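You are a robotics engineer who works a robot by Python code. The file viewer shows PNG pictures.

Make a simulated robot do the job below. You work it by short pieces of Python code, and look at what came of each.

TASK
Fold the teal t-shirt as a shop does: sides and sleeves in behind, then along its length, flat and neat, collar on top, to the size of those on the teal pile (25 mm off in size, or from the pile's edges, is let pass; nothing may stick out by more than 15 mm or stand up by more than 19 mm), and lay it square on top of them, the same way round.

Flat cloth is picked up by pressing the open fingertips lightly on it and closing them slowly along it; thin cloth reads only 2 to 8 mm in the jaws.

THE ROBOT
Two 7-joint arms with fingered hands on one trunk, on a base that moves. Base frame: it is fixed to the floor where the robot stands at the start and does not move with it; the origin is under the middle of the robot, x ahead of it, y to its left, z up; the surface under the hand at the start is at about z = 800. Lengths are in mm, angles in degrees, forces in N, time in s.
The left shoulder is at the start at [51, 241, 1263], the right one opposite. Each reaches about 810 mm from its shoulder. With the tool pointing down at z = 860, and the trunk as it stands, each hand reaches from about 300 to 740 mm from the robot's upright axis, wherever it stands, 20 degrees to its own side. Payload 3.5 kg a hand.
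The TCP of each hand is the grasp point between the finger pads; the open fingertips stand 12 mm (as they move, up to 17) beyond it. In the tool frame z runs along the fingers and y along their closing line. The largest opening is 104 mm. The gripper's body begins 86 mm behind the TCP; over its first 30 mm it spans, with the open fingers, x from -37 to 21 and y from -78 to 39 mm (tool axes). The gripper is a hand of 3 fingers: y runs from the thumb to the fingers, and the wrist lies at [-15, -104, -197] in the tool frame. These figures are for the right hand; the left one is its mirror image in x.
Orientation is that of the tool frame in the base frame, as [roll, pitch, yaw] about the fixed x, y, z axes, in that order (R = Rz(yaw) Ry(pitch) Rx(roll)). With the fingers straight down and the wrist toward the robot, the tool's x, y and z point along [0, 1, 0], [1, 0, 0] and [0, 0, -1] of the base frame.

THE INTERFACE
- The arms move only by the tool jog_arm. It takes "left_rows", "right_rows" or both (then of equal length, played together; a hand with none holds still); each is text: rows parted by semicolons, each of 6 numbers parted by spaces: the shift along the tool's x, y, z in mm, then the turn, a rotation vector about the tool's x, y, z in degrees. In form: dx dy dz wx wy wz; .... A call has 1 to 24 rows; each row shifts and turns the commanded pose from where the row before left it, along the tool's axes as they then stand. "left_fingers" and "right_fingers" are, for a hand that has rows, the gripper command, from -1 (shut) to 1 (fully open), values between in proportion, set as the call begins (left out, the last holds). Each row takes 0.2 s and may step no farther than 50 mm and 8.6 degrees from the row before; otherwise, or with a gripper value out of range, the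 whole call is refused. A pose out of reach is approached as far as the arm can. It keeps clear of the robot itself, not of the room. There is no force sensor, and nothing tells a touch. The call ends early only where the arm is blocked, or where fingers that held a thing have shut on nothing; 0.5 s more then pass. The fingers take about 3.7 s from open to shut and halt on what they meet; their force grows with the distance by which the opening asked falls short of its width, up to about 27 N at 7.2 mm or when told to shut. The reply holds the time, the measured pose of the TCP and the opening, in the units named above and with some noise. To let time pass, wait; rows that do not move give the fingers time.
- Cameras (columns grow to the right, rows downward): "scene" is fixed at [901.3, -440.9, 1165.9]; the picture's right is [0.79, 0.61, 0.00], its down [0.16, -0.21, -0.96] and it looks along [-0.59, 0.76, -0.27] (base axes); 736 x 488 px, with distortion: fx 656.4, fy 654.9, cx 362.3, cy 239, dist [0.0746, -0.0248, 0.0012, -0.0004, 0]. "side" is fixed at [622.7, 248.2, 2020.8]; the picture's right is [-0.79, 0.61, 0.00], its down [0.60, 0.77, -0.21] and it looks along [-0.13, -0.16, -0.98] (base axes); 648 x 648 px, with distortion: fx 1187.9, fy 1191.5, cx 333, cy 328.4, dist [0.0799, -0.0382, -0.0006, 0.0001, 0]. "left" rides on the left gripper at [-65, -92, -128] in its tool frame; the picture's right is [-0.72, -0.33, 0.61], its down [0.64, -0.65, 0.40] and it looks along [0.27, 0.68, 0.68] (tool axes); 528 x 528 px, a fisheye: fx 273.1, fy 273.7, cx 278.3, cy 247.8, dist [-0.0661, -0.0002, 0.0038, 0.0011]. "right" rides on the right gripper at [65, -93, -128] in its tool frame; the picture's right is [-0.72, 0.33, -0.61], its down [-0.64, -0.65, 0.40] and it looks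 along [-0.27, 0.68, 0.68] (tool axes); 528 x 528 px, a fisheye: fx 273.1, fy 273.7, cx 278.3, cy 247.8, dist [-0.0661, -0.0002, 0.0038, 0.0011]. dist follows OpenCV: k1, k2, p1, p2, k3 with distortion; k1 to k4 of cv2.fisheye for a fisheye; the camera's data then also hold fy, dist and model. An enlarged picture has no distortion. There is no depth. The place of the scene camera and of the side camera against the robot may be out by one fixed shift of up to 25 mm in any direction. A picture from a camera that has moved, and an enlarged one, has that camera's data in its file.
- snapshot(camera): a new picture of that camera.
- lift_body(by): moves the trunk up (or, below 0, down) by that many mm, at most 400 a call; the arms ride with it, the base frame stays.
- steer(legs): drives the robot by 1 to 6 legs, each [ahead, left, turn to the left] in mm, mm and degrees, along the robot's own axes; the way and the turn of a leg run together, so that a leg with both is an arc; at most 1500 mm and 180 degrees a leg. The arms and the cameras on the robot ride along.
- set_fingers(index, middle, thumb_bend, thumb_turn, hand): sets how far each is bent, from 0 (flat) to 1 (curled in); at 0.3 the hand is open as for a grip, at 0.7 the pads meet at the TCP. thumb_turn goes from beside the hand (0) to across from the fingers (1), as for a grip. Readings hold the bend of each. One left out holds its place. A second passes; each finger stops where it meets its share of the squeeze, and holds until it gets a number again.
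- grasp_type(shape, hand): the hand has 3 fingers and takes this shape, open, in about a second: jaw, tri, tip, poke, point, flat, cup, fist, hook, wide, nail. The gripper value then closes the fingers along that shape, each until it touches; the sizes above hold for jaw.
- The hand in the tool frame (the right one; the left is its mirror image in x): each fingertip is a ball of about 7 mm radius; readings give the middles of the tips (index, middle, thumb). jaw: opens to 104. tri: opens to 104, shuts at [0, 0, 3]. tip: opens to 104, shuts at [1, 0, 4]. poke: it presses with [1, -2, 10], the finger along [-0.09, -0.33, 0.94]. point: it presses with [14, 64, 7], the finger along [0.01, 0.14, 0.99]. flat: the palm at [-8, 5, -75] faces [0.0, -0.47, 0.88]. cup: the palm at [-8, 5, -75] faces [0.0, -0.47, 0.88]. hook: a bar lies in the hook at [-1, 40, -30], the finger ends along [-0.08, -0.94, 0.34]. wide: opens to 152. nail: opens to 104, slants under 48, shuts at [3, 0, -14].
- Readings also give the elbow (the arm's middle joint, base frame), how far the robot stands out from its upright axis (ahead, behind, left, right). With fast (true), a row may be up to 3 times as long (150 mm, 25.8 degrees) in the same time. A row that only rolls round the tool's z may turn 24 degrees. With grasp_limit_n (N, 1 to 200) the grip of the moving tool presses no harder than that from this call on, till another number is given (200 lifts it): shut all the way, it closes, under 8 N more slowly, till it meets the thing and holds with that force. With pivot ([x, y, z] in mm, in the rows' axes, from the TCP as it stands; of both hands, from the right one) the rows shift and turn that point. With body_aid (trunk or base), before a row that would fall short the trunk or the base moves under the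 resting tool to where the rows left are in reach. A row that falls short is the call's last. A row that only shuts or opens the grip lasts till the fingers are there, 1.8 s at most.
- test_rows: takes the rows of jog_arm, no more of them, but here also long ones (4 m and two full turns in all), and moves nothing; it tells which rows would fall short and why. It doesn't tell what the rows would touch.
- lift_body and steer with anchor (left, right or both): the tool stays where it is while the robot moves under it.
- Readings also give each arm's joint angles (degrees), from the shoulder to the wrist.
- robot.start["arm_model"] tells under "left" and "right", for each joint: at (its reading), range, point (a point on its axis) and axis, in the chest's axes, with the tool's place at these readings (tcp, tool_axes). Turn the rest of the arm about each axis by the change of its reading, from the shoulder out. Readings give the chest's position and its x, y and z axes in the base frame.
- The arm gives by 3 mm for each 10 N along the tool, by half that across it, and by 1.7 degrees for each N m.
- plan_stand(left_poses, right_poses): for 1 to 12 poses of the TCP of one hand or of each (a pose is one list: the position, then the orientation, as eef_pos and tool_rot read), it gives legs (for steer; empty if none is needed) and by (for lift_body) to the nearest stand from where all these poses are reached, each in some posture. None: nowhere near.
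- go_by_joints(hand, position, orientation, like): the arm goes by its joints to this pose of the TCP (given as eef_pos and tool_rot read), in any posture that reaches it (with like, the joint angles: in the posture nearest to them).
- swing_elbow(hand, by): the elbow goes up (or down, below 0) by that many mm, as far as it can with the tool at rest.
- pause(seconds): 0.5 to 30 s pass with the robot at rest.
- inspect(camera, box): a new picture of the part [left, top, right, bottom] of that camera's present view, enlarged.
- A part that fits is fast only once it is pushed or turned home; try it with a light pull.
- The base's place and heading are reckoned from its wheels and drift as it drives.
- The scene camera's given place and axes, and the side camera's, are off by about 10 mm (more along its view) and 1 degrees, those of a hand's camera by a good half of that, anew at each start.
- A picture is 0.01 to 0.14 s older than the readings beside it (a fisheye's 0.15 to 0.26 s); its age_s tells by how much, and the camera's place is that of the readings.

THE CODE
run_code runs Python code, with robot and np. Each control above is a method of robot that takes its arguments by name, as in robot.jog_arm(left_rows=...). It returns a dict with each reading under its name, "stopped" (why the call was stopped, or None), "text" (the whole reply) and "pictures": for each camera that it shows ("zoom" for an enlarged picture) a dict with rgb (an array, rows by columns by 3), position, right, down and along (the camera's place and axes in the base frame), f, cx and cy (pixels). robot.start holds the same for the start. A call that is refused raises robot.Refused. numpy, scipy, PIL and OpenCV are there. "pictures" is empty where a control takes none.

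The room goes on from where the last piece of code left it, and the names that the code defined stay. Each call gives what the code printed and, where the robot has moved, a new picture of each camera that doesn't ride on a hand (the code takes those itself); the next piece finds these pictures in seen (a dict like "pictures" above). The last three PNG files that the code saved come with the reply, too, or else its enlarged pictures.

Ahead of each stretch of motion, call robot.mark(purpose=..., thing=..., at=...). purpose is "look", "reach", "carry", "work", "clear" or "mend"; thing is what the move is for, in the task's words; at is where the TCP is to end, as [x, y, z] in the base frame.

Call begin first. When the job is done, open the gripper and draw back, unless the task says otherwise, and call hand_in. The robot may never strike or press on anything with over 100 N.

Request:
begin()

```text
The code runs in /workdir/runs/start0.
clock: 0.0
left_eef_pos: [368.7, 334.7, 1100.7]
left_tool_rot: [-179.9, 0.0, 90.0]
left_gripper_width: 103.7
left_shape: jaw
left_bend: [0.3, 0.3, 0.3, 0.97]
left_fingertips: [[-5.1, 58.1, 2.5], [11.7, 59.0, 4.2], [0.0, -58.8, 2.3]]
left_joint angles: [17.6, 57.6, 12.5, 142.3, 60.0, -104.1, 38.0]
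left_elbow: [112.0, 498.0, 1116.0]
right_eef_pos: [459.1, -109.1, 1035.8]
right_tool_rot: [-179.9, 0.1, 90.1]
right_gripper_width: 103.7
right_shape: jaw
right_bend: [0.3, 0.3, 0.3, 0.97]
right_fingertips: [[6.7, 58.2, 3.0], [-10.7, 58.7, 3.4], [-0.2, -58.8, 1.3]]
right_joint angles: [72.7, 35.0, -71.6, 123.2, 40.4, -97.5, 76.4]
right_elbow: [297.0, -391.0, 1172.0]
trunk travel left (down, up): [-358.0, 396.0]
robot x, y, heading: [0.1, -1.3, 0.0]
stands out: [540.0, 240.0, 580.0, 460.0]
chest position: [30.7, -0.0, 1264.4]
chest axes: [[0.9963, 0.0, -0.0854], [0.0, 1.0, 0.0], [0.0854, 0.0, 0.9963]]
at 0 s; pictures: scene, side
```

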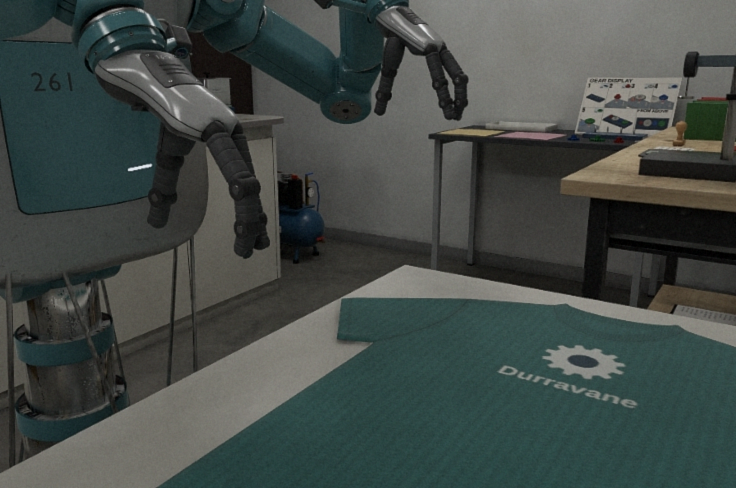

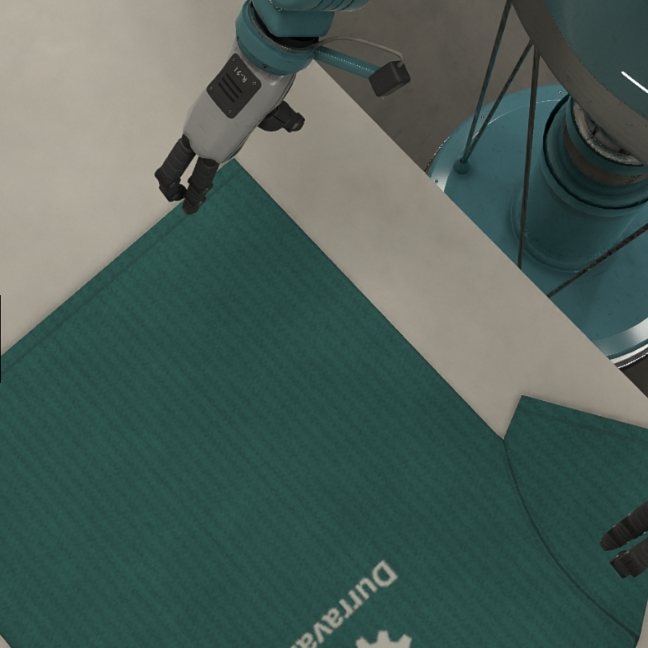

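```python
import numpy as np, json
from PIL import Image
print({k:(v if k not in('pictures',) else list(v)) for k,v in robot.start.items()})
P={}
for c in ['left','right']:
    r=robot.snapshot(camera=c)
    p=r['pictures'][c]
    P[c]=p
    print({k:v for k,v in p.items() if k!='rgb'})
    Image.fromarray(p['rgb']).resize((1056,1056),Image.LANCZOS).save(c+'.png')
for c in ['scene','side']:
    p=robot.start['pictures'][c]; print({k:v for k,v in p.items() if k!='rgb'})
```

```text
{'stopped': None, 'text': 'clock: 0.0\nleft_eef_pos: [368.7, 334.7, 1100.7]\nleft_tool_rot: [-179.9, 0.0, 90.0]\nleft_gripper_width: 103.7\nleft_shape: jaw\nleft_bend: [0.3, 0.3, 0.3, 0.97]\nleft_fingertips: [[-5.1, 58.1, 2.5], [11.7, 59.0, 4.2], [0.0, -58.8, 2.3]]\nleft_joint angles: [17.6, 57.6, 12.5, 142.3, 60.0, -104.1, 38.0]\nleft_elbow: [112.0, 498.0, 1116.0]\nright_eef_pos: [459.1, -109.1, 1035.8]\nright_tool_rot: [-179.9, 0.1, 90.1]\nright_gripper_width: 103.7\nright_shape: jaw\nright_bend: [0.3, 0.3, 0.3, 0.97]\nright_fingertips: [[6.7, 58.2, 3.0], [-10.7, 58.7, 3.4], [-0.2, -58.8, 1.3]]\nright_joint angles: [72.7, 35.0, -71.6, 123.2, 40.4, -97.5, 76.4]\nright_elbow: [297.0, -391.0, 1172.0]\ntrunk travel left (down, up): [-358.0, 396.0]\nrobot x, y, heading: [0.1, -1.3, 0.0]\nstands out: [540.0, 240.0, 580.0, 460.0]\nchest position: [30.7, -0.0, 1264.4]\nchest axes: [[0.9963, 0.0, -0.0854], [0.0, 1.0, 0.0], [0.0854, 0.0, 0.9963]]', 'clock': 0.0, 'left_eef_pos': [368.7, 334.7, 1100.7], 'left_tool_rot': [-179.9, 0.0, 90.0], 'left_gripper_width': 103.7, 'left_shape': 'jaw', 'left_bend': [0.3, 0.3, 0.3, 0.97], 'left_fingertips': [[-5.1, 58.1, 2.5], [11.7, 59.0, 4.2], [0.0, -58.8, 2.3]], 'left_joint angles': [17.6, 57.6, 12.5, 142.3, 60.0, -104.1, 38.0], 'left_elbow': [112.0, 498.0, 1116.0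], 'right_eef_pos': [459.1, -109.1, 1035.8], 'right_tool_rot': [-179.9, 0.1, 90.1], 'right_gripper_width': 103.7, 'right_shape': 'jaw', 'right_bend': [0.3, 0.3, 0.3, 0.97], 'right_fingertips': [[6.7, 58.2, 3.0], [-10.7, 58.7, 3.4], [-0.2, -58.8, 1.3]], 'right_joint angles': [72.7, 35.0, -71.6, 123.2, 40.4, -97.5, 76.4], 'right_elbow': [297.0, -391.0, 1172.0], 'trunk travel left (down, up)': [-358.0, 396.0], 'robot x, y, heading': [0.1, -1.3, 0.0], 'stands out': [540.0, 240.0, 580.0, 460.0], 'chest position': [30.7, -0.0, 1264.4], 'chest axes': [[0.9963, 0.0, -0.0854], [0.0, 1.0, 0.0], [0.0854, 0.0, 0.9963]], 'pictures': ['scene', 'right', 'left', 'side'], 'arm_model': {'left': {'at': [17.59, 57.59, 12.5, 142.32, 60.04, -104.12, 38.03], 'range': [[-66.0, 170.0], [-23.0, 147.0], [-147.0, 147.0], [2.0, 144.0], [-164.0, 164.0], [-115.0, 115.0], [-172.0, 172.0]], 'point': [[20.0, 173.5, 0.0], [20.0, 240.5, 0.0], [34.7, 316.9, -46.2], [94.0, 498.5, -140.6], [153.0, 462.7, -77.3], [230.0, 349.7, 53.5], [266.7, 349.7, 12.5]], 'axis': [[0.0, -1.0, 0.0], [0.9532, 0.0, 0.3022], [-0.162, -0.8443, 0.5109], [0.4554, -0.5232, -0.7203], [-0.4069, 0.5973, -0.6911], [-0.4586, -0.7879, -0.4109], [-0.6669, -0.0005, 0.7452]], 'slides': [False, False, False, False, False, False, False], 'tcp': [350.7, 334.7, -134.2], 'tool_axes': [[-0.0006, 1.0, 0.0002], [0.9965, 0.0006, 0.0841], [0.0841, 0.0002, -0.9965]]}, 'right': {'at': [72.69, 34.98, -71.57, 123.18, 40.37, -97.46, 76.44], 'range': [[-66.0, 170.0], [-23.0, 147.0], [-147.0, 147.0], [2.0, 144.0], [-164.0, 164.0], [-115.0, 115.0], [-172.0, 172.0]], 'point': [[20.0, -173.5, 0.0], [20.0, -240.5, 0.0], [90.8, -292.4, -22.1], [273.5, -391.1, -69.5], [309.6, -306.8, -50.9], [325.7, -124.2, -3.4], [362.4, -124.2, -44.4]], 'axis': [[0.0, -1.0, 0.0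], [-0.2976, 0.0, -0.9547], [0.7822, -0.5733, -0.2438], [0.1093, -0.259, 0.9597], [0.0853, 0.9643, 0.2506], [0.7248, -0.2326, 0.6485], [0.6668, 0.0001, -0.7452]], 'slides': [False, False, False, False, False, False, False], 'tcp': [446.4, -109.1, -191.2], 'tool_axes': [[-0.0015, 1.0, -0.0012], [0.9965, 0.0016, 0.0841], [0.0841, -0.0011, -0.9965]]}}}
{'position': array([ 276.9,  269.1, 1228.3]), 'right': array([-0.3268, -0.7197, -0.6125]), 'down': array([-0.654 ,  0.64  , -0.4031]), 'along': array([ 0.6821,  0.2688, -0.68  ]), 'f': 273.1, 'cx': 278.3, 'cy': 247.8, 'fy': 273.7, 'dist': array([-0.0661, -0.0002,  0.0038,  0.0011]), 'model': 'fisheye', 'age_s': 0.174}
{'position': array([ 366.5,  -43.9, 1164.8]), 'right': array([ 0.3284, -0.7178,  0.6141]), 'down': array([-0.6524, -0.6424, -0.402 ]), 'along': array([ 0.6829, -0.2687, -0.6793]), 'f': 273.1, 'cx': 278.3, 'cy': 247.8, 'fy': 273.7, 'dist': array([-0.0661, -0.0002,  0.0038,  0.0011]), 'model': 'fisheye', 'age_s': 0.218}
{'position': array([ 901.3, -440.9, 1165.9]), 'right': array([0.7931, 0.6091, 0.    ]), 'down': array([ 0.1619, -0.2108, -0.964 ]), 'along': array([-0.5872,  0.7646, -0.2658]), 'f': 656.4, 'cx': 362.3, 'cy': 239.0, 'fy': 654.9, 'dist': array([ 0.0746, -0.0248,  0.0012, -0.0004,  0.    ]), 'model': 'radial', 'age_s': 0.08}
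{'position': array([ 622.7,  248.2, 2020.8]), 'right': array([-0.7887,  0.6148,  0.    ]), 'down': array([ 0.6017,  0.7719, -0.2051]), 'along': array([-0.1261, -0.1618, -0.9787]), 'f': 1187.9, 'cx': 333.0, 'cy': 328.4, 'fy': 1191.5, 'dist': array([ 0.0799, -0.0382, -0.0006,  0.0001,  0.    ]), 'model': 'radial', 'age_s': 0.121}
at 0 s; pictures: left.png, right.png
```

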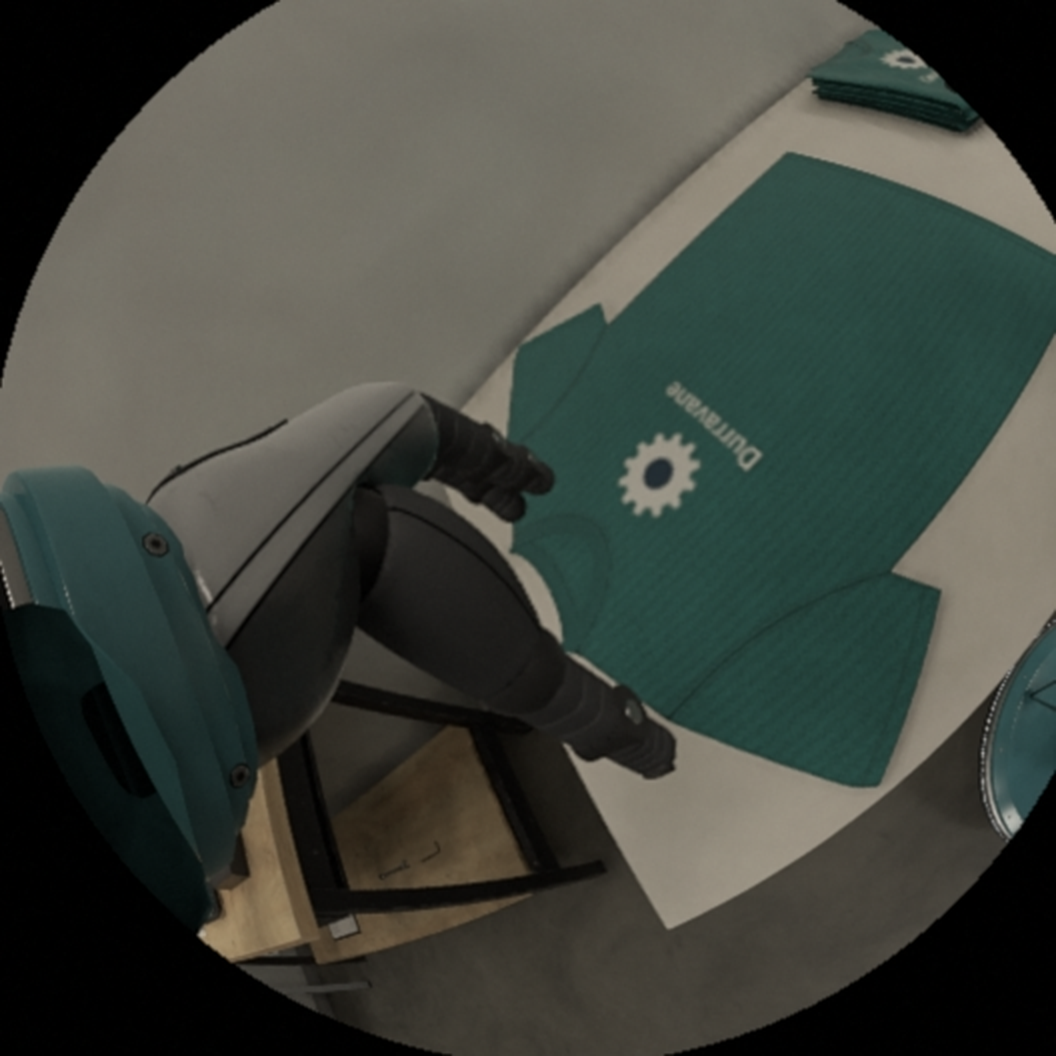

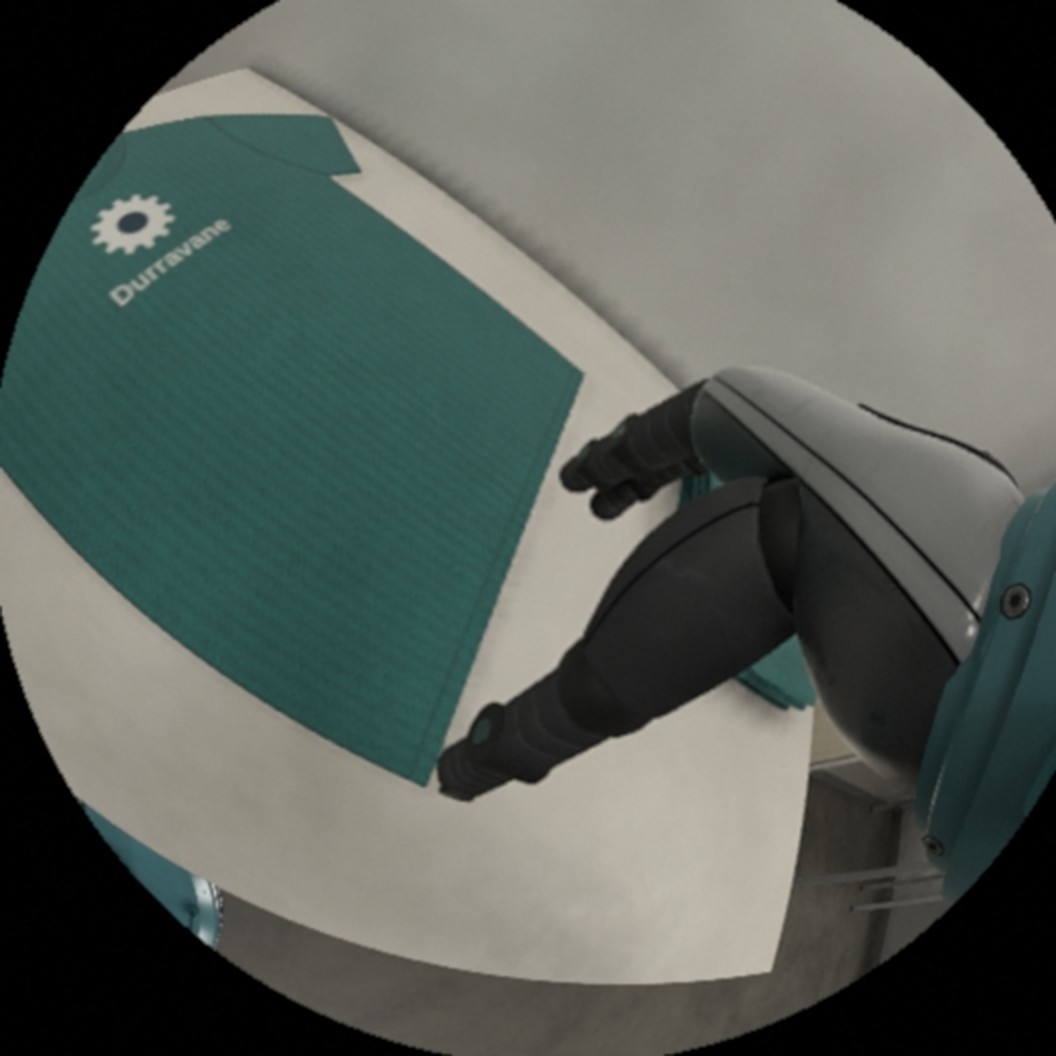

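```python
import cv2
from scipy.spatial.transform import Rotation as Rot
from PIL import ImageDraw
def proj(p,X):
    X=np.asarray(X,float); sh=X.shape[:-1]; D=X.reshape(-1,3)-np.asarray(p['position'])
    x=D@np.asarray(p['right']); y=D@np.asarray(p['down']); z=D@np.asarray(p['along'])
    fy=p.get('fy',p['f']); d=p.get('dist',None); m=p.get('model',None)
    if m=='fisheye':
        r=np.hypot(x,y); th=np.arctan2(r,z); td=th*(1+d[0]*th**2+d[1]*th**4+d[2]*th**6+d[3]*th**8)
        a=td*x/np.maximum(r,1e-9); b=td*y/np.maximum(r,1e-9); bad=th>1.25
    else:
        a=x/z;b=y/z; bad=(z<=0)|(a*a+b*b>1.2 if m=='radial' else False)
        if m=='radial':
            r2=a*a+b*b; k=1+d[0]*r2+d[1]*r2*r2+d[4]*r2**3
            a,b=a*k+2*d[2]*a*b+d[3]*(r2+2*a*a), b*k+d[2]*(r2+2*b*b)+2*d[3]*a*b
    u=p['f']*a+p['cx']; v=fy*b+p['cy']; u[bad]=-1e4; v[bad]=-1e4
    return np.stack([u,v],-1).reshape(sh+(2,))
def ray(p,u,v):
    fy=p.get('fy',p['f']); K=np.array([[p['f'],0,p['cx']],[0,fy,p['cy']],[0,0,1.]]); m=p.get('model',None)
    if m=='fisheye':
        a=(u-p['cx'])/p['f']; b=(v-p['cy'])/fy; td=np.hypot(a,b); th=td; d=p['dist']
        for i in range(30): th=td/(1+d[0]*th**2+d[1]*th**4+d[2]*th**6+d[3]*th**8)
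        c=np.array([np.sin(th)*a/td,np.sin(th)*b/td,np.cos(th)])
    elif m=='radial':
        q=cv2.undistortPoints(np.array([[[u,v]]],float),K,np.asarray(p['dist'],float))[0,0]; c=np.array([q[0],q[1],1])
    else: c=np.array([(u-p['cx'])/p['f'],(v-p['cy'])/fy,1])
    w=c[0]*np.asarray(p['right'])+c[1]*np.asarray(p['down'])+c[2]*np.asarray(p['along'])
    return w/np.linalg.norm(w)
def onz(p,u,v,z=800):
    w=ray(p,u,v); o=np.asarray(p['position']); return o+w*(z-o[2])/w[2]
def tri(obs):
    A=np.zeros((3,3));b=np.zeros(3)
    for p,u,v in obs:
        w=ray(p,u,v);M=np.eye(3)-np.outer(w,w);A+=M;b+=M@np.asarray(p['position'])
    X=np.linalg.solve(A,b)
    return X,[float(np.linalg.norm(np.cross(ray(p,u,v),X-np.asarray(p['position'])))) for p,u,v in obs]
def top(p,z=800,xr=(150,1150),yr=(-800,650),s=1.0,grid=100,name=None,gain=1.3):
    xs=np.arange(xr[1],xr[0],-1/s); ys=np.arange(yr[1],yr[0],-1/s)
    Y,X=np.meshgrid(ys,xs); uv=proj(p,np.stack([X,Y,np.full_like(X,z)],-1)).astype(np.float32)
    im=cv2.remap(np.ascontiguousarray(p['rgb']),uv[...,0],uv[...,1],cv2.INTER_CUBIC)
    im=np.clip(im*gain,0,255).astype(np.uint8)
    I=Image.fromarray(im)
    if grid:
        d=ImageDraw.Draw(I,'RGBA')
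        for x in range(int(np.ceil(xr[0]/grid))*grid,xr[1],grid):
            r=(xr[1]-x)*s; d.line([(0,r),(I.width,r)],fill=(255,255,0,70)); d.text((2,r),str(x),fill=(255,0,0))
        for y in range(int(np.ceil(yr[0]/grid))*grid,yr[1],grid):
            c=(yr[1]-y)*s; d.line([(c,0),(c,I.height)],fill=(255,255,0,70)); d.text((c+2,2),str(y),fill=(255,0,0))
    if name: I.save(name)
    return I
P['scene']=robot.start['pictures']['scene'];P['side']=robot.start['pictures']['side']
P0=dict(P)
top(P['left'],name='a.png');top(P['right'],name='b.png');top(P['side'],name='c.png')
```

```text
at 0 s; pictures: a.png, b.png, c.png
```

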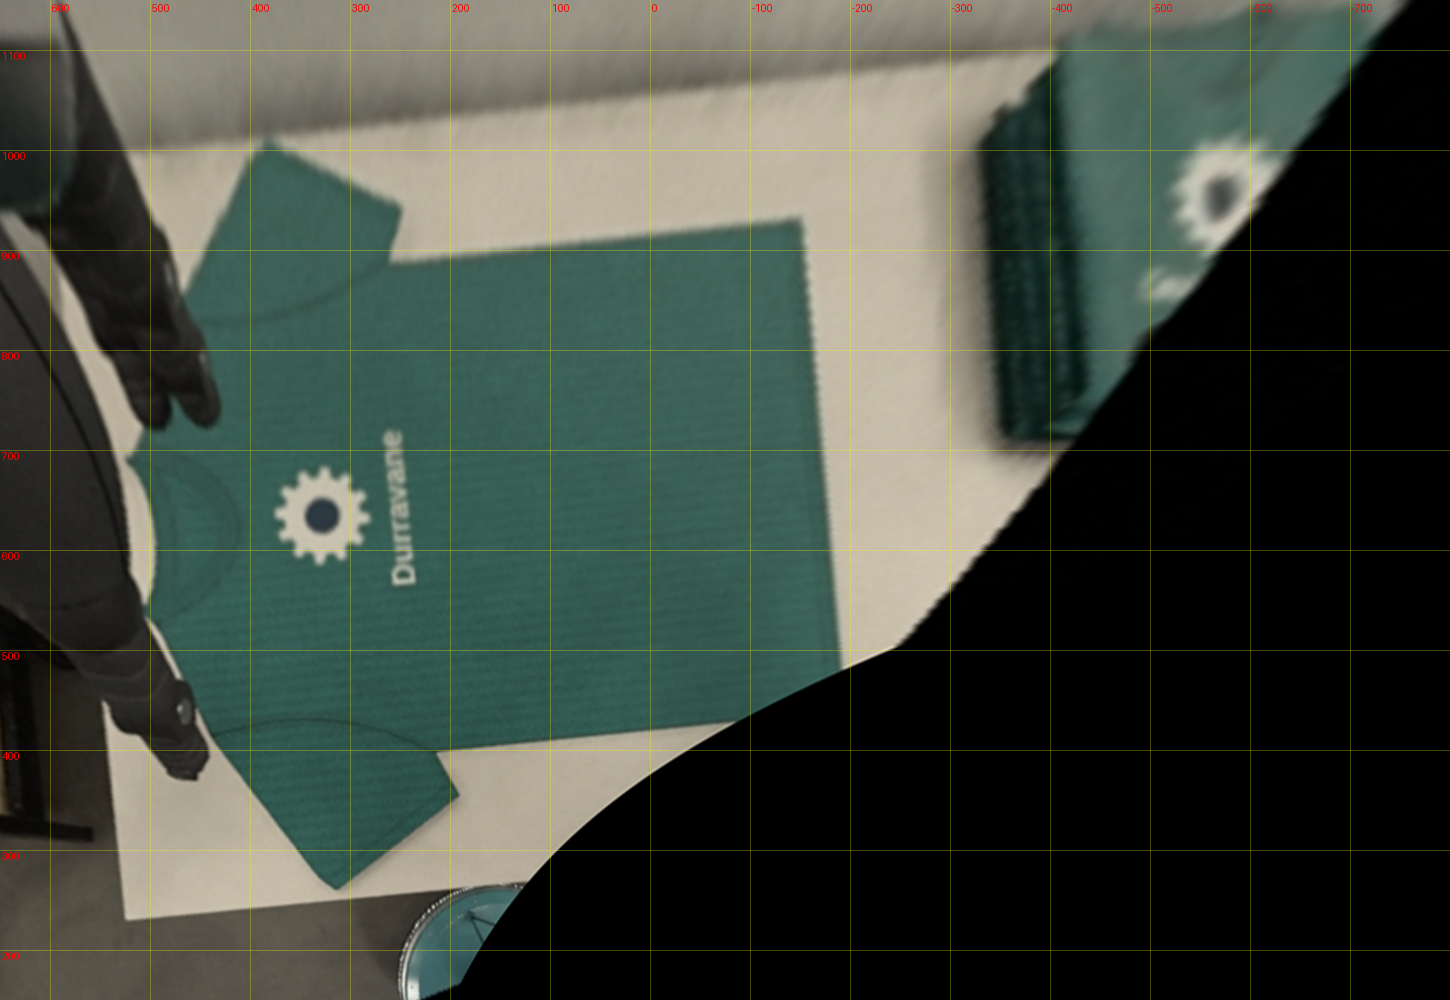

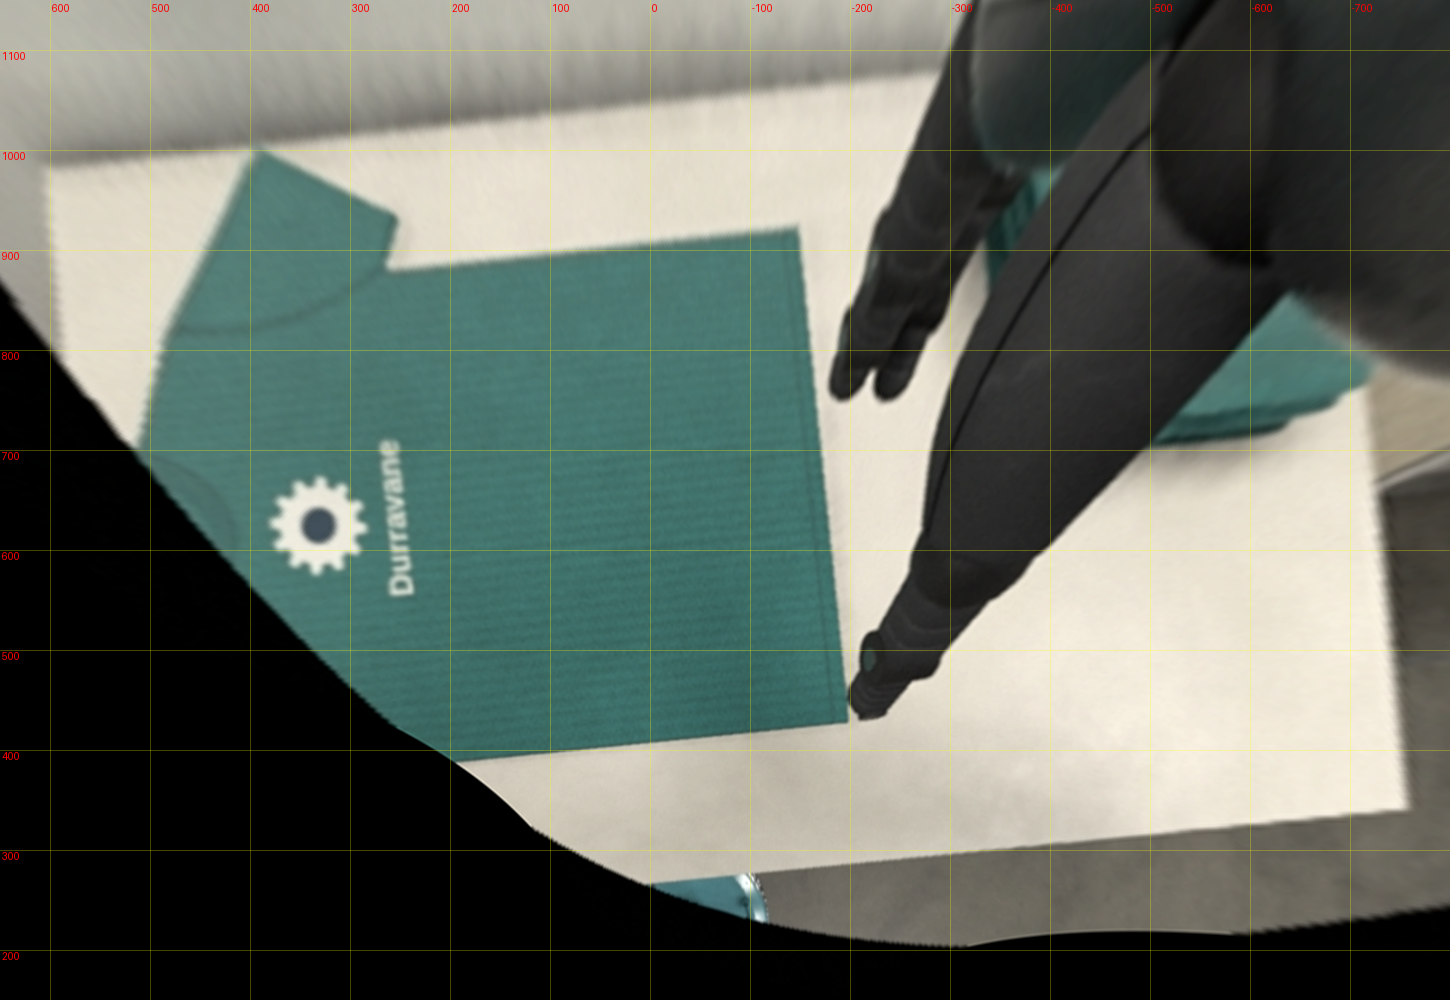

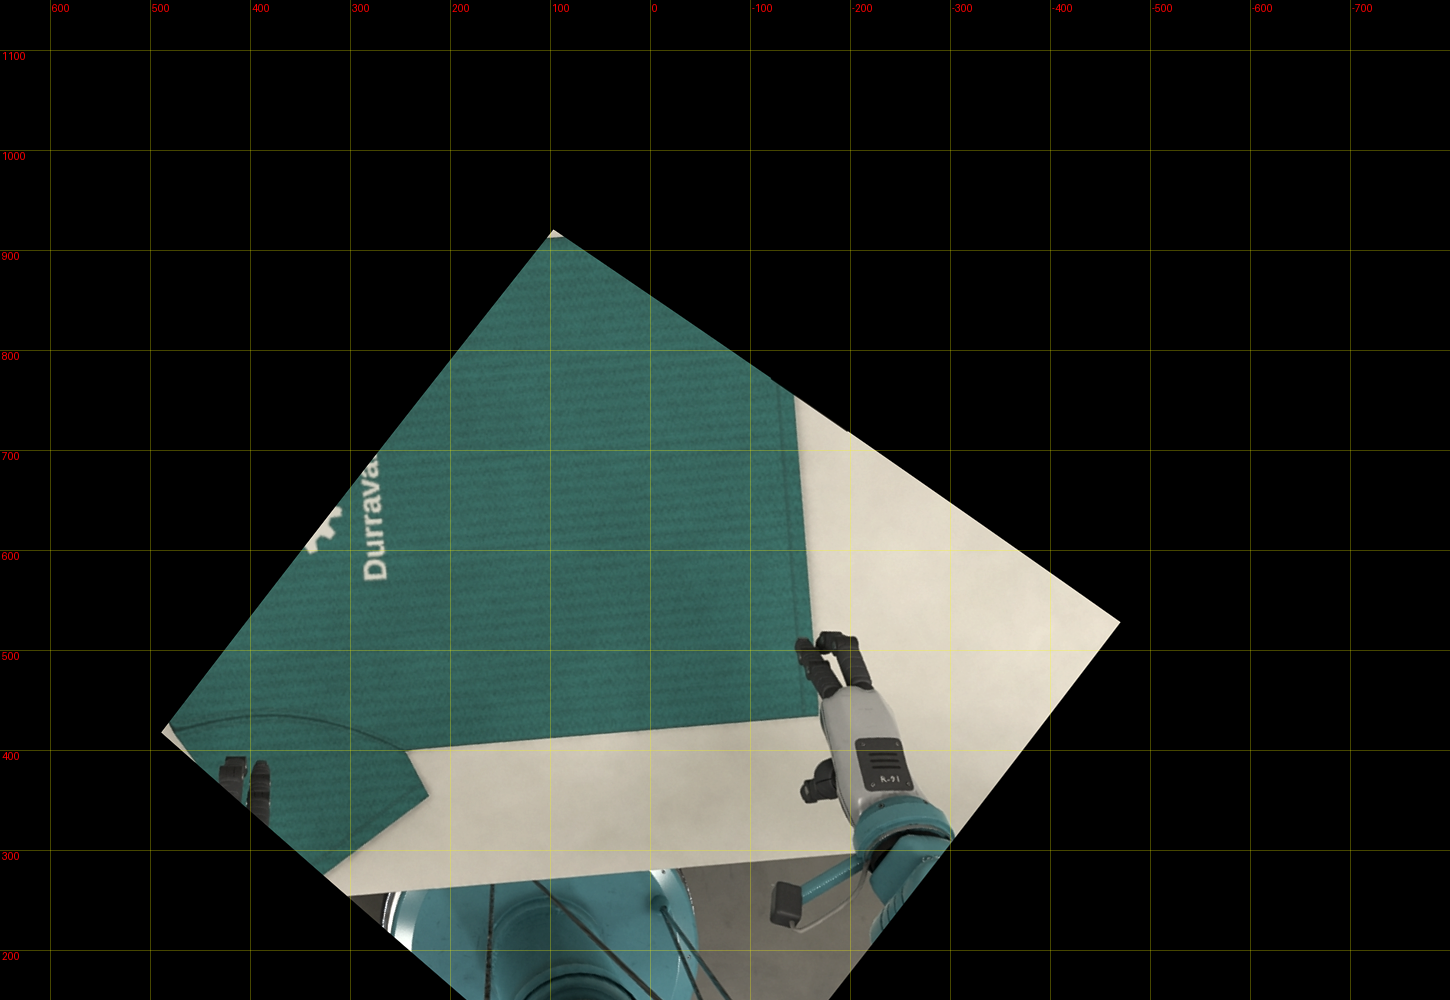

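```python
def zoom(cam,box,name=None,gain=1.0,scale=1):
    r=robot.inspect(camera=cam,box=list(box)); p=r['pictures']['zoom']
    if name:
        I=Image.fromarray(np.clip(p['rgb']*gain,0,255).astype(np.uint8))
        if scale!=1: I=I.resize((I.width*scale,I.height*scale),Image.LANCZOS)
        I.save(name)
    return p
Z1=zoom('left',(395,0,505,90),'a.png',1.8,2)
print({k:(v if k!='rgb' else v.shape) for k,v in Z1.items()})
Z2=zoom('right',(330,220,440,370),'b.png',1.4,2)
Z3=zoom('scene',(480,270,736,420),'c.png',2.0,1)
```

```text
{'position': array([ 276.9,  269.1, 1228.3]), 'right': array([-0.3268, -0.7197, -0.6125]), 'down': array([-0.654 ,  0.64  , -0.4031]), 'along': array([ 0.6821,  0.2688, -0.68  ]), 'f': 330.8, 'cx': -181.6, 'cy': 709.2, 'age_s': 0.174, 'rgb': (528, 528, 3)}
at 0 s; pictures: a.png, b.png, c.png
```

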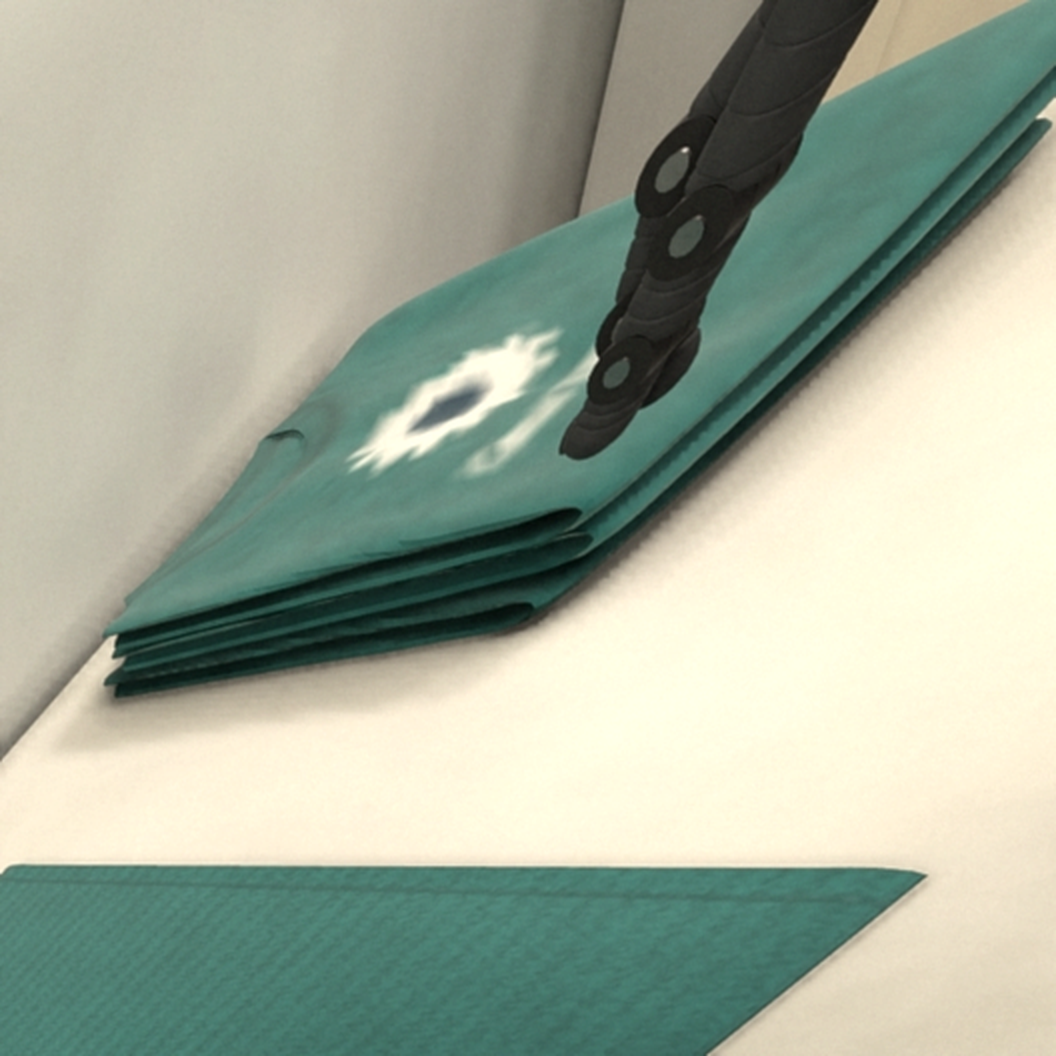

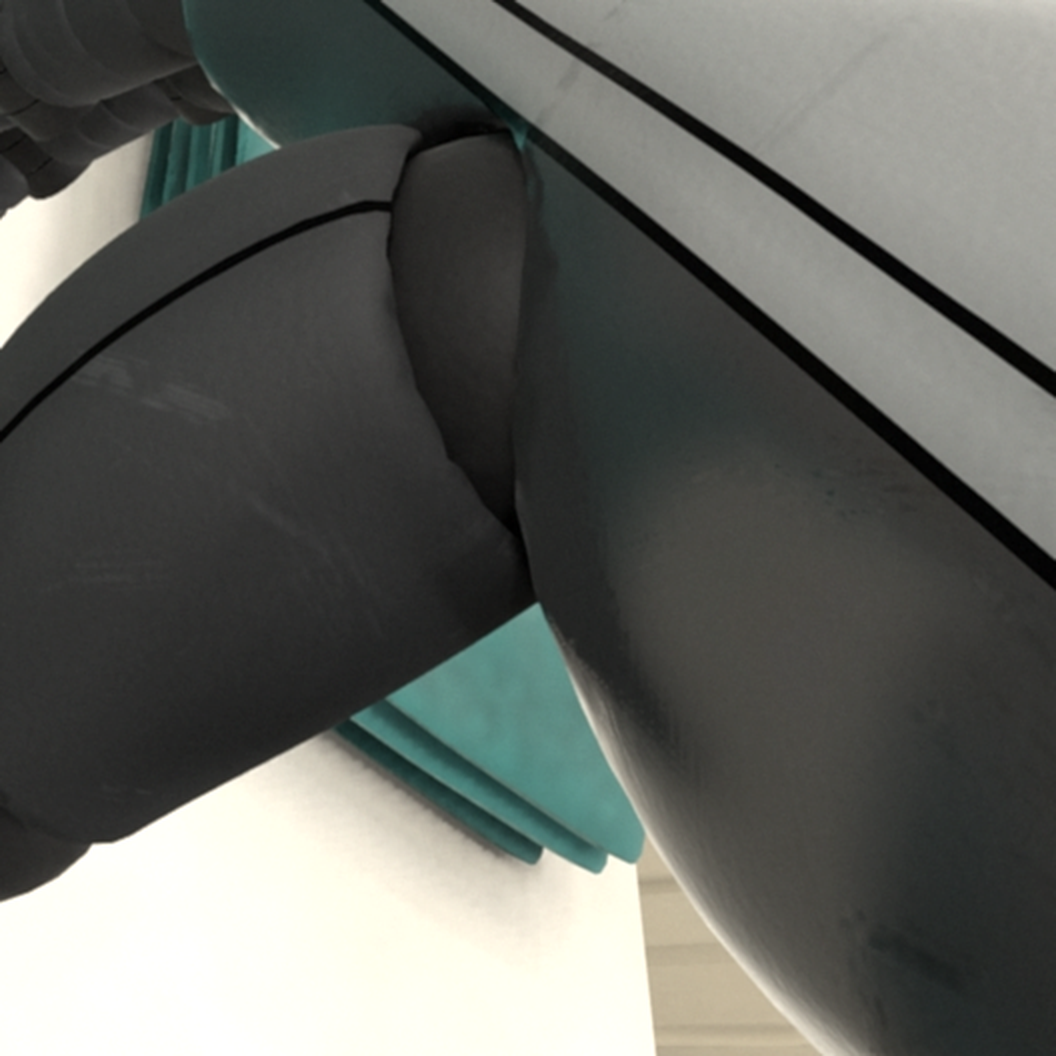

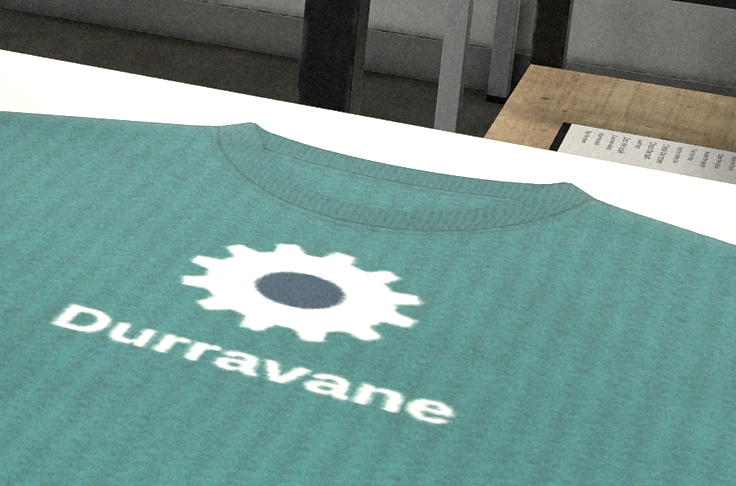

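```python
def grab(cam,n=4):
    base=robot.snapshot(camera=cam)['pictures'][cam]; H,W=base['rgb'].shape[:2]; T=[]
    for i in range(n):
        for j in range(n):
            box=[max(0,int(W*j/n)-4),max(0,int(H*i/n)-4),min(W,int(W*(j+1)/n)+4),min(H,int(H*(i+1)/n)+4)]
            try: T.append((box,robot.inspect(camera=cam,box=box)['pictures']['zoom']))
            except robot.Refused as e: pass
    return dict(base=base,tiles=T,cam=cam)
CAL={c:(np.zeros(3),np.zeros(3)) for c in ['left','right','scene','side']}  # (shift, rotvec) in camera axes
def fix(p,cam):
    t,w=CAL[cam]; M=np.array([p['right'],p['down'],p['along']],float).T
    U,_,Vt=np.linalg.svd(M); M=U@Vt
    M2=M@Rot.from_rotvec(w).as_matrix(); q=dict(p); q['position']=np.asarray(p['position'])+M@t
    q['right'],q['down'],q['along']=M2.T; return q
def sample(G,X):
    b=fix(G['base'],G['cam']); uv=proj(b,X).astype(np.float32)
    im=cv2.remap(np.ascontiguousarray(b['rgb']),uv[...,0],uv[...,1],cv2.INTER_CUBIC)
    for box,t in G['tiles']:
        m=(uv[...,0]>=box[0])&(uv[...,0]<box[2])&(uv[...,1]>=box[1])&(uv[...,1]<box[3])
        if not m.any(): continue
        t=fix(t,G['cam']); w=proj(t,X).astype(np.float32); H,W=t['rgb'].shape[:2]
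        m&=(w[...,0]>1)&(w[...,0]<W-2)&(w[...,1]>1)&(w[...,1]<H-2)
        i2=cv2.remap(np.ascontiguousarray(t['rgb']),w[...,0],w[...,1],cv2.INTER_LINEAR); im[m]=i2[m]
    return im
def top2(G,z=800,xr=(200,1150),yr=(-800,650),s=1.0,grid=100,name=None,gain=1.3,T=None,marks=()):
    xs=xr[1]-np.arange(int((xr[1]-xr[0])*s))/s; ys=yr[1]-np.arange(int((yr[1]-yr[0])*s))/s
    Y,X=np.meshgrid(ys,xs); Q=np.stack([X,Y,np.full_like(X,z)],-1)
    if T is not None: Q=T(Q)
    im=np.clip(sample(G,Q)*gain,0,255).astype(np.uint8); I=Image.fromarray(im)
    d=ImageDraw.Draw(I,'RGBA')
    if grid:
        for x in range(int(np.ceil(xr[0]/grid))*grid,xr[1],grid):
            r=(xr[1]-x)*s; d.line([(0,r),(I.width,r)],fill=(255,255,0,60)); d.text((2,r),str(x),fill=(255,0,0))
        for y in range(int(np.ceil(yr[0]/grid))*grid,yr[1],grid):
            c=(yr[1]-y)*s; d.line([(c,0),(c,I.height)],fill=(255,255,0,60)); d.text((c+2,2),str(y),fill=(255,0,0))
    for poly in marks:
        d.line([((yr[1]-q[1])*s,(xr[1]-q[0])*s) for q in poly],fill=(255,0,0,200))
    if name: I.save(name)
    return I
G0={c:grab(c,4 if c in('left','right') else 2) for c in ['left','right','scene','side']}
top2(G0['left'],name='a.png');top2(G0['right'],name='b.png');top2(G0['scene'],name='c.png',gain=1.6)
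```

```text
at 0 s; pictures: a.png, b.png, c.png
```

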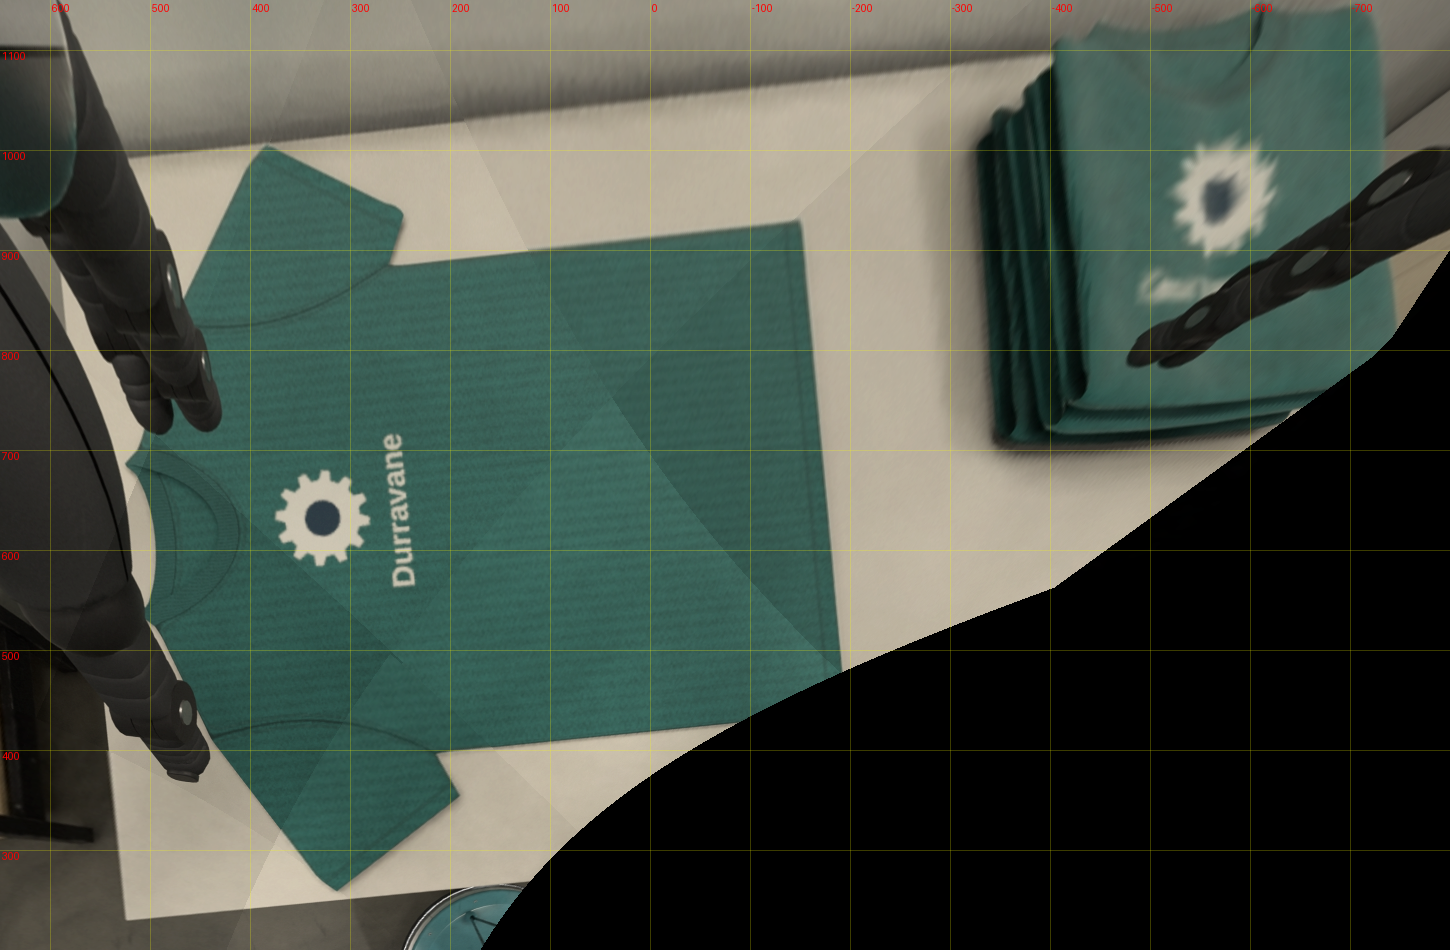

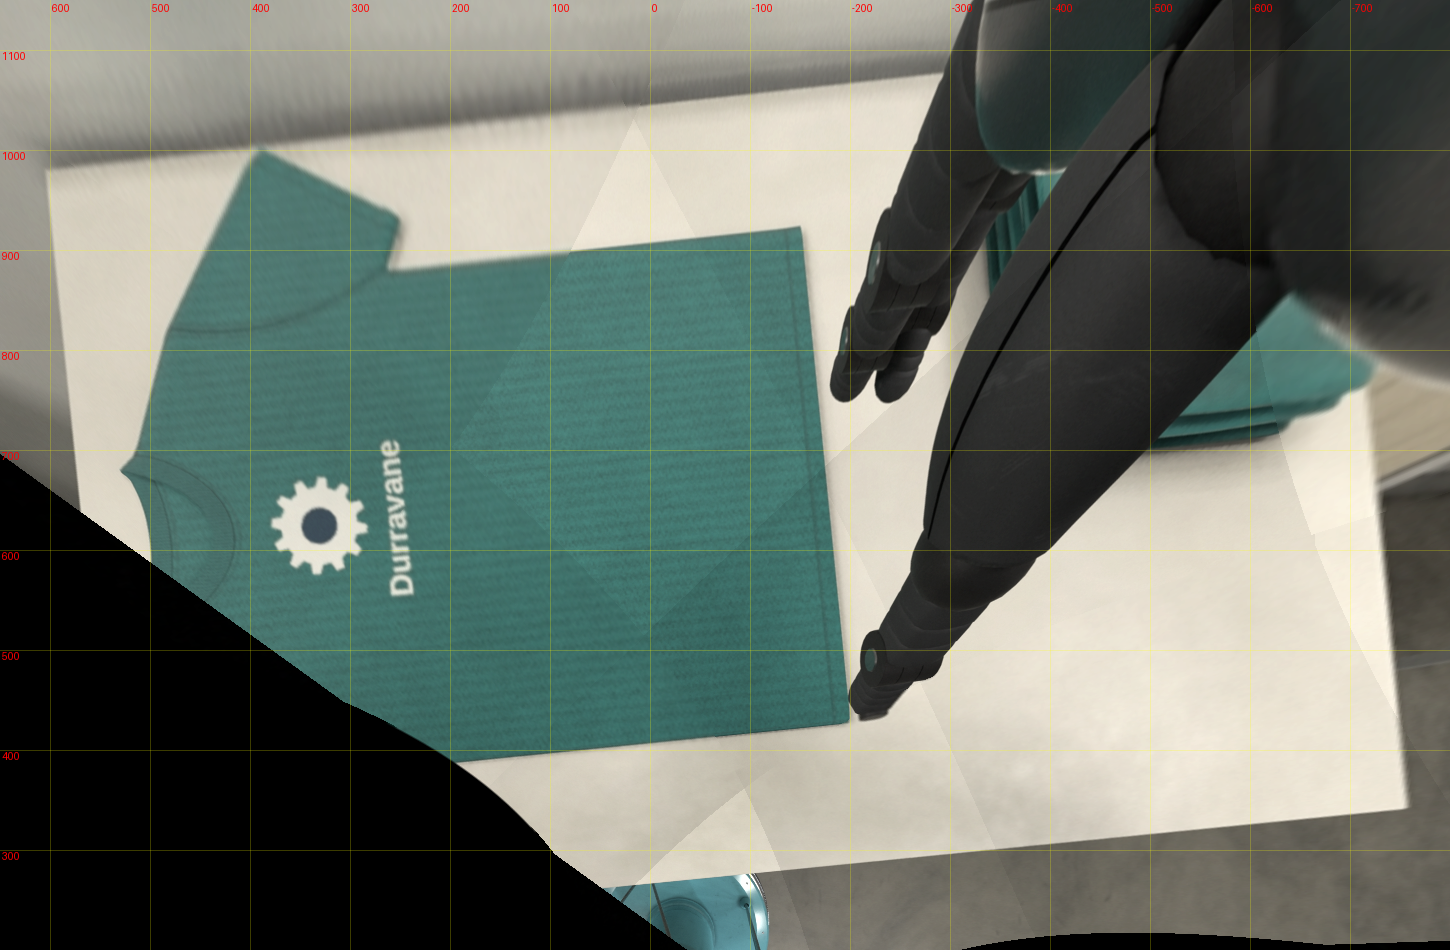

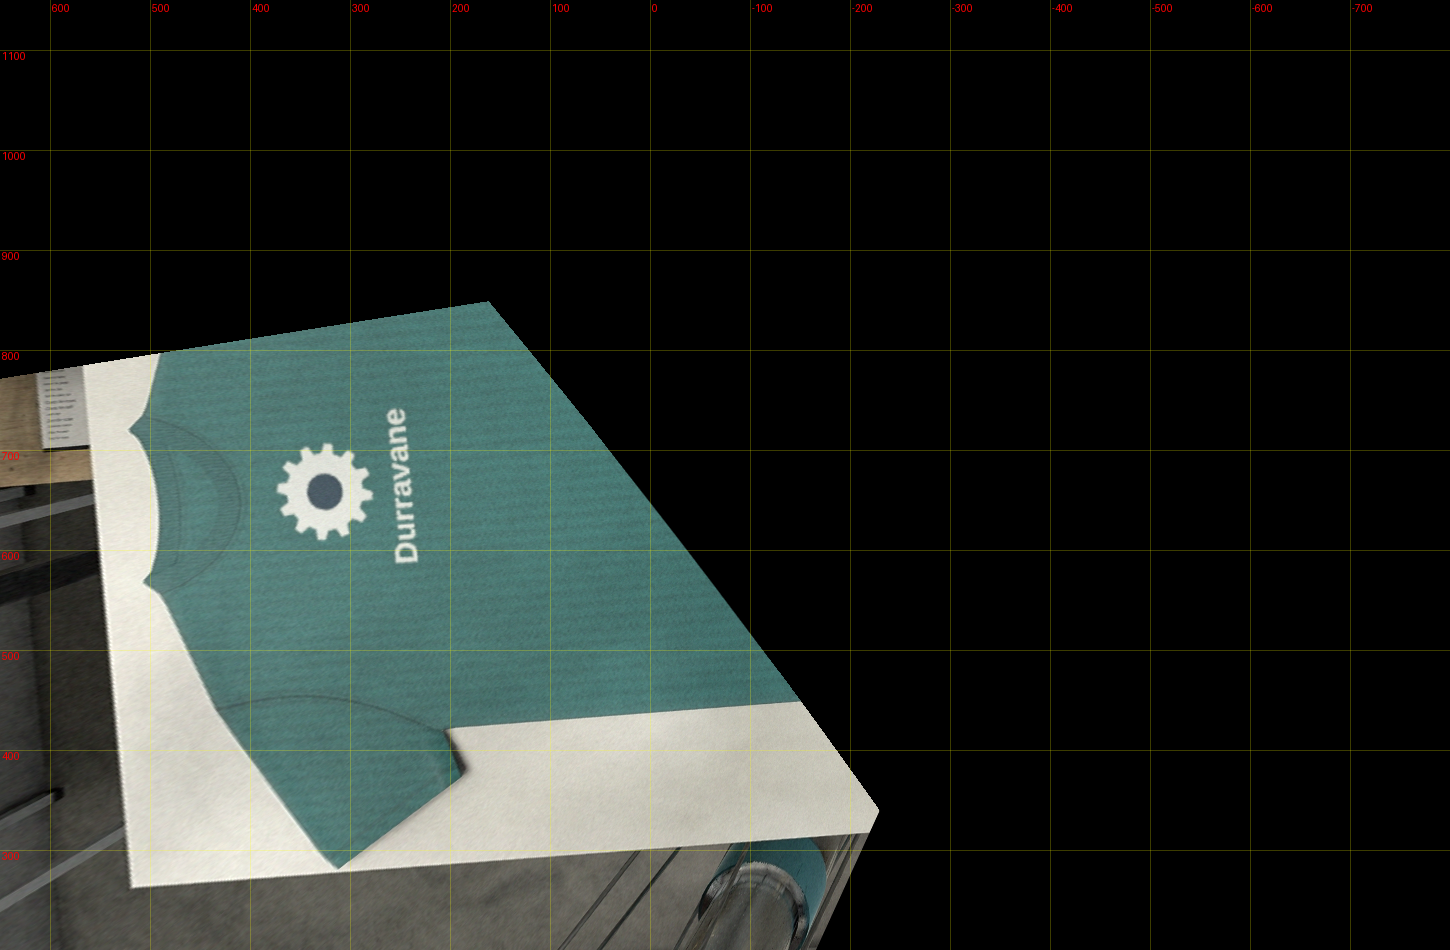

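```python
def Rm(rpy): return Rot.from_euler('xyz',rpy,degrees=True).as_matrix()
def tips(r,h):
    return np.array(r[h+'_eef_pos'])+np.array(r[h+'_fingertips'])@Rm(r[h+'_tool_rot']).T
S0=robot.start
TZ={}
ims=[]
def tipzoom(cam,X,half):
    b=G0[cam]['base']; uv=proj(b,X); c=uv.mean(0)
    H,W=b['rgb'].shape[:2]
    box=[int(max(0,c[0]-half)),int(max(0,c[1]-half)),int(min(W,c[0]+half)),int(min(H,c[1]+half))]
    z=robot.inspect(camera=cam,box=box)['pictures']['zoom']
    I=Image.fromarray(np.clip(z['rgb']*2.0,0,255).astype(np.uint8)); d=ImageDraw.Draw(I)
    for x in X:
        u,v=proj(z,x[None])[0]; rr=7*z['f']/((x-z['position'])@z['along'])
        d.ellipse([u-rr,v-rr,u+rr,v+rr],outline=(255,0,0))
    return z,I
out=Image.new('RGB',(1584,1056))
k=0
for h in ['left','right']:
    T=tips(S0,h)
    for nm,X in [('f',T[:2]),('t',T[2:])]:
        z,I=tipzoom(h,X,44); TZ[h,nm]=z; out.paste(I,((k%2)*528,(k//2)*528)); k+=1
out.crop((0,0,1056,1056)).save('a.png')
out=Image.new('RGB',(1472,976));k=0
for h in ['left','right']:
    T=tips(S0,h)
    for nm,X in [('f',T[:2]),('t',T[2:])]:
        z,I=tipzoom('scene',X,50); TZ['scene',h,nm]=z; out.paste(I,((k%2)*736,(k//2)*488)); k+=1
out.save('b.png')
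out=Image.new('RGB',(1296,1296));k=0
for h,nm in [('left','f'),('right','f'),('right','t')]:
    T=tips(S0,h); X=T[:2] if nm=='f' else T[2:]
    z,I=tipzoom('side',X,60); TZ['side',h,nm]=z; out.paste(I,((k%2)*648,(k//2)*648)); k+=1
out.save('c.png')
```

```text
at 0 s; pictures: a.png, b.png, c.png
```

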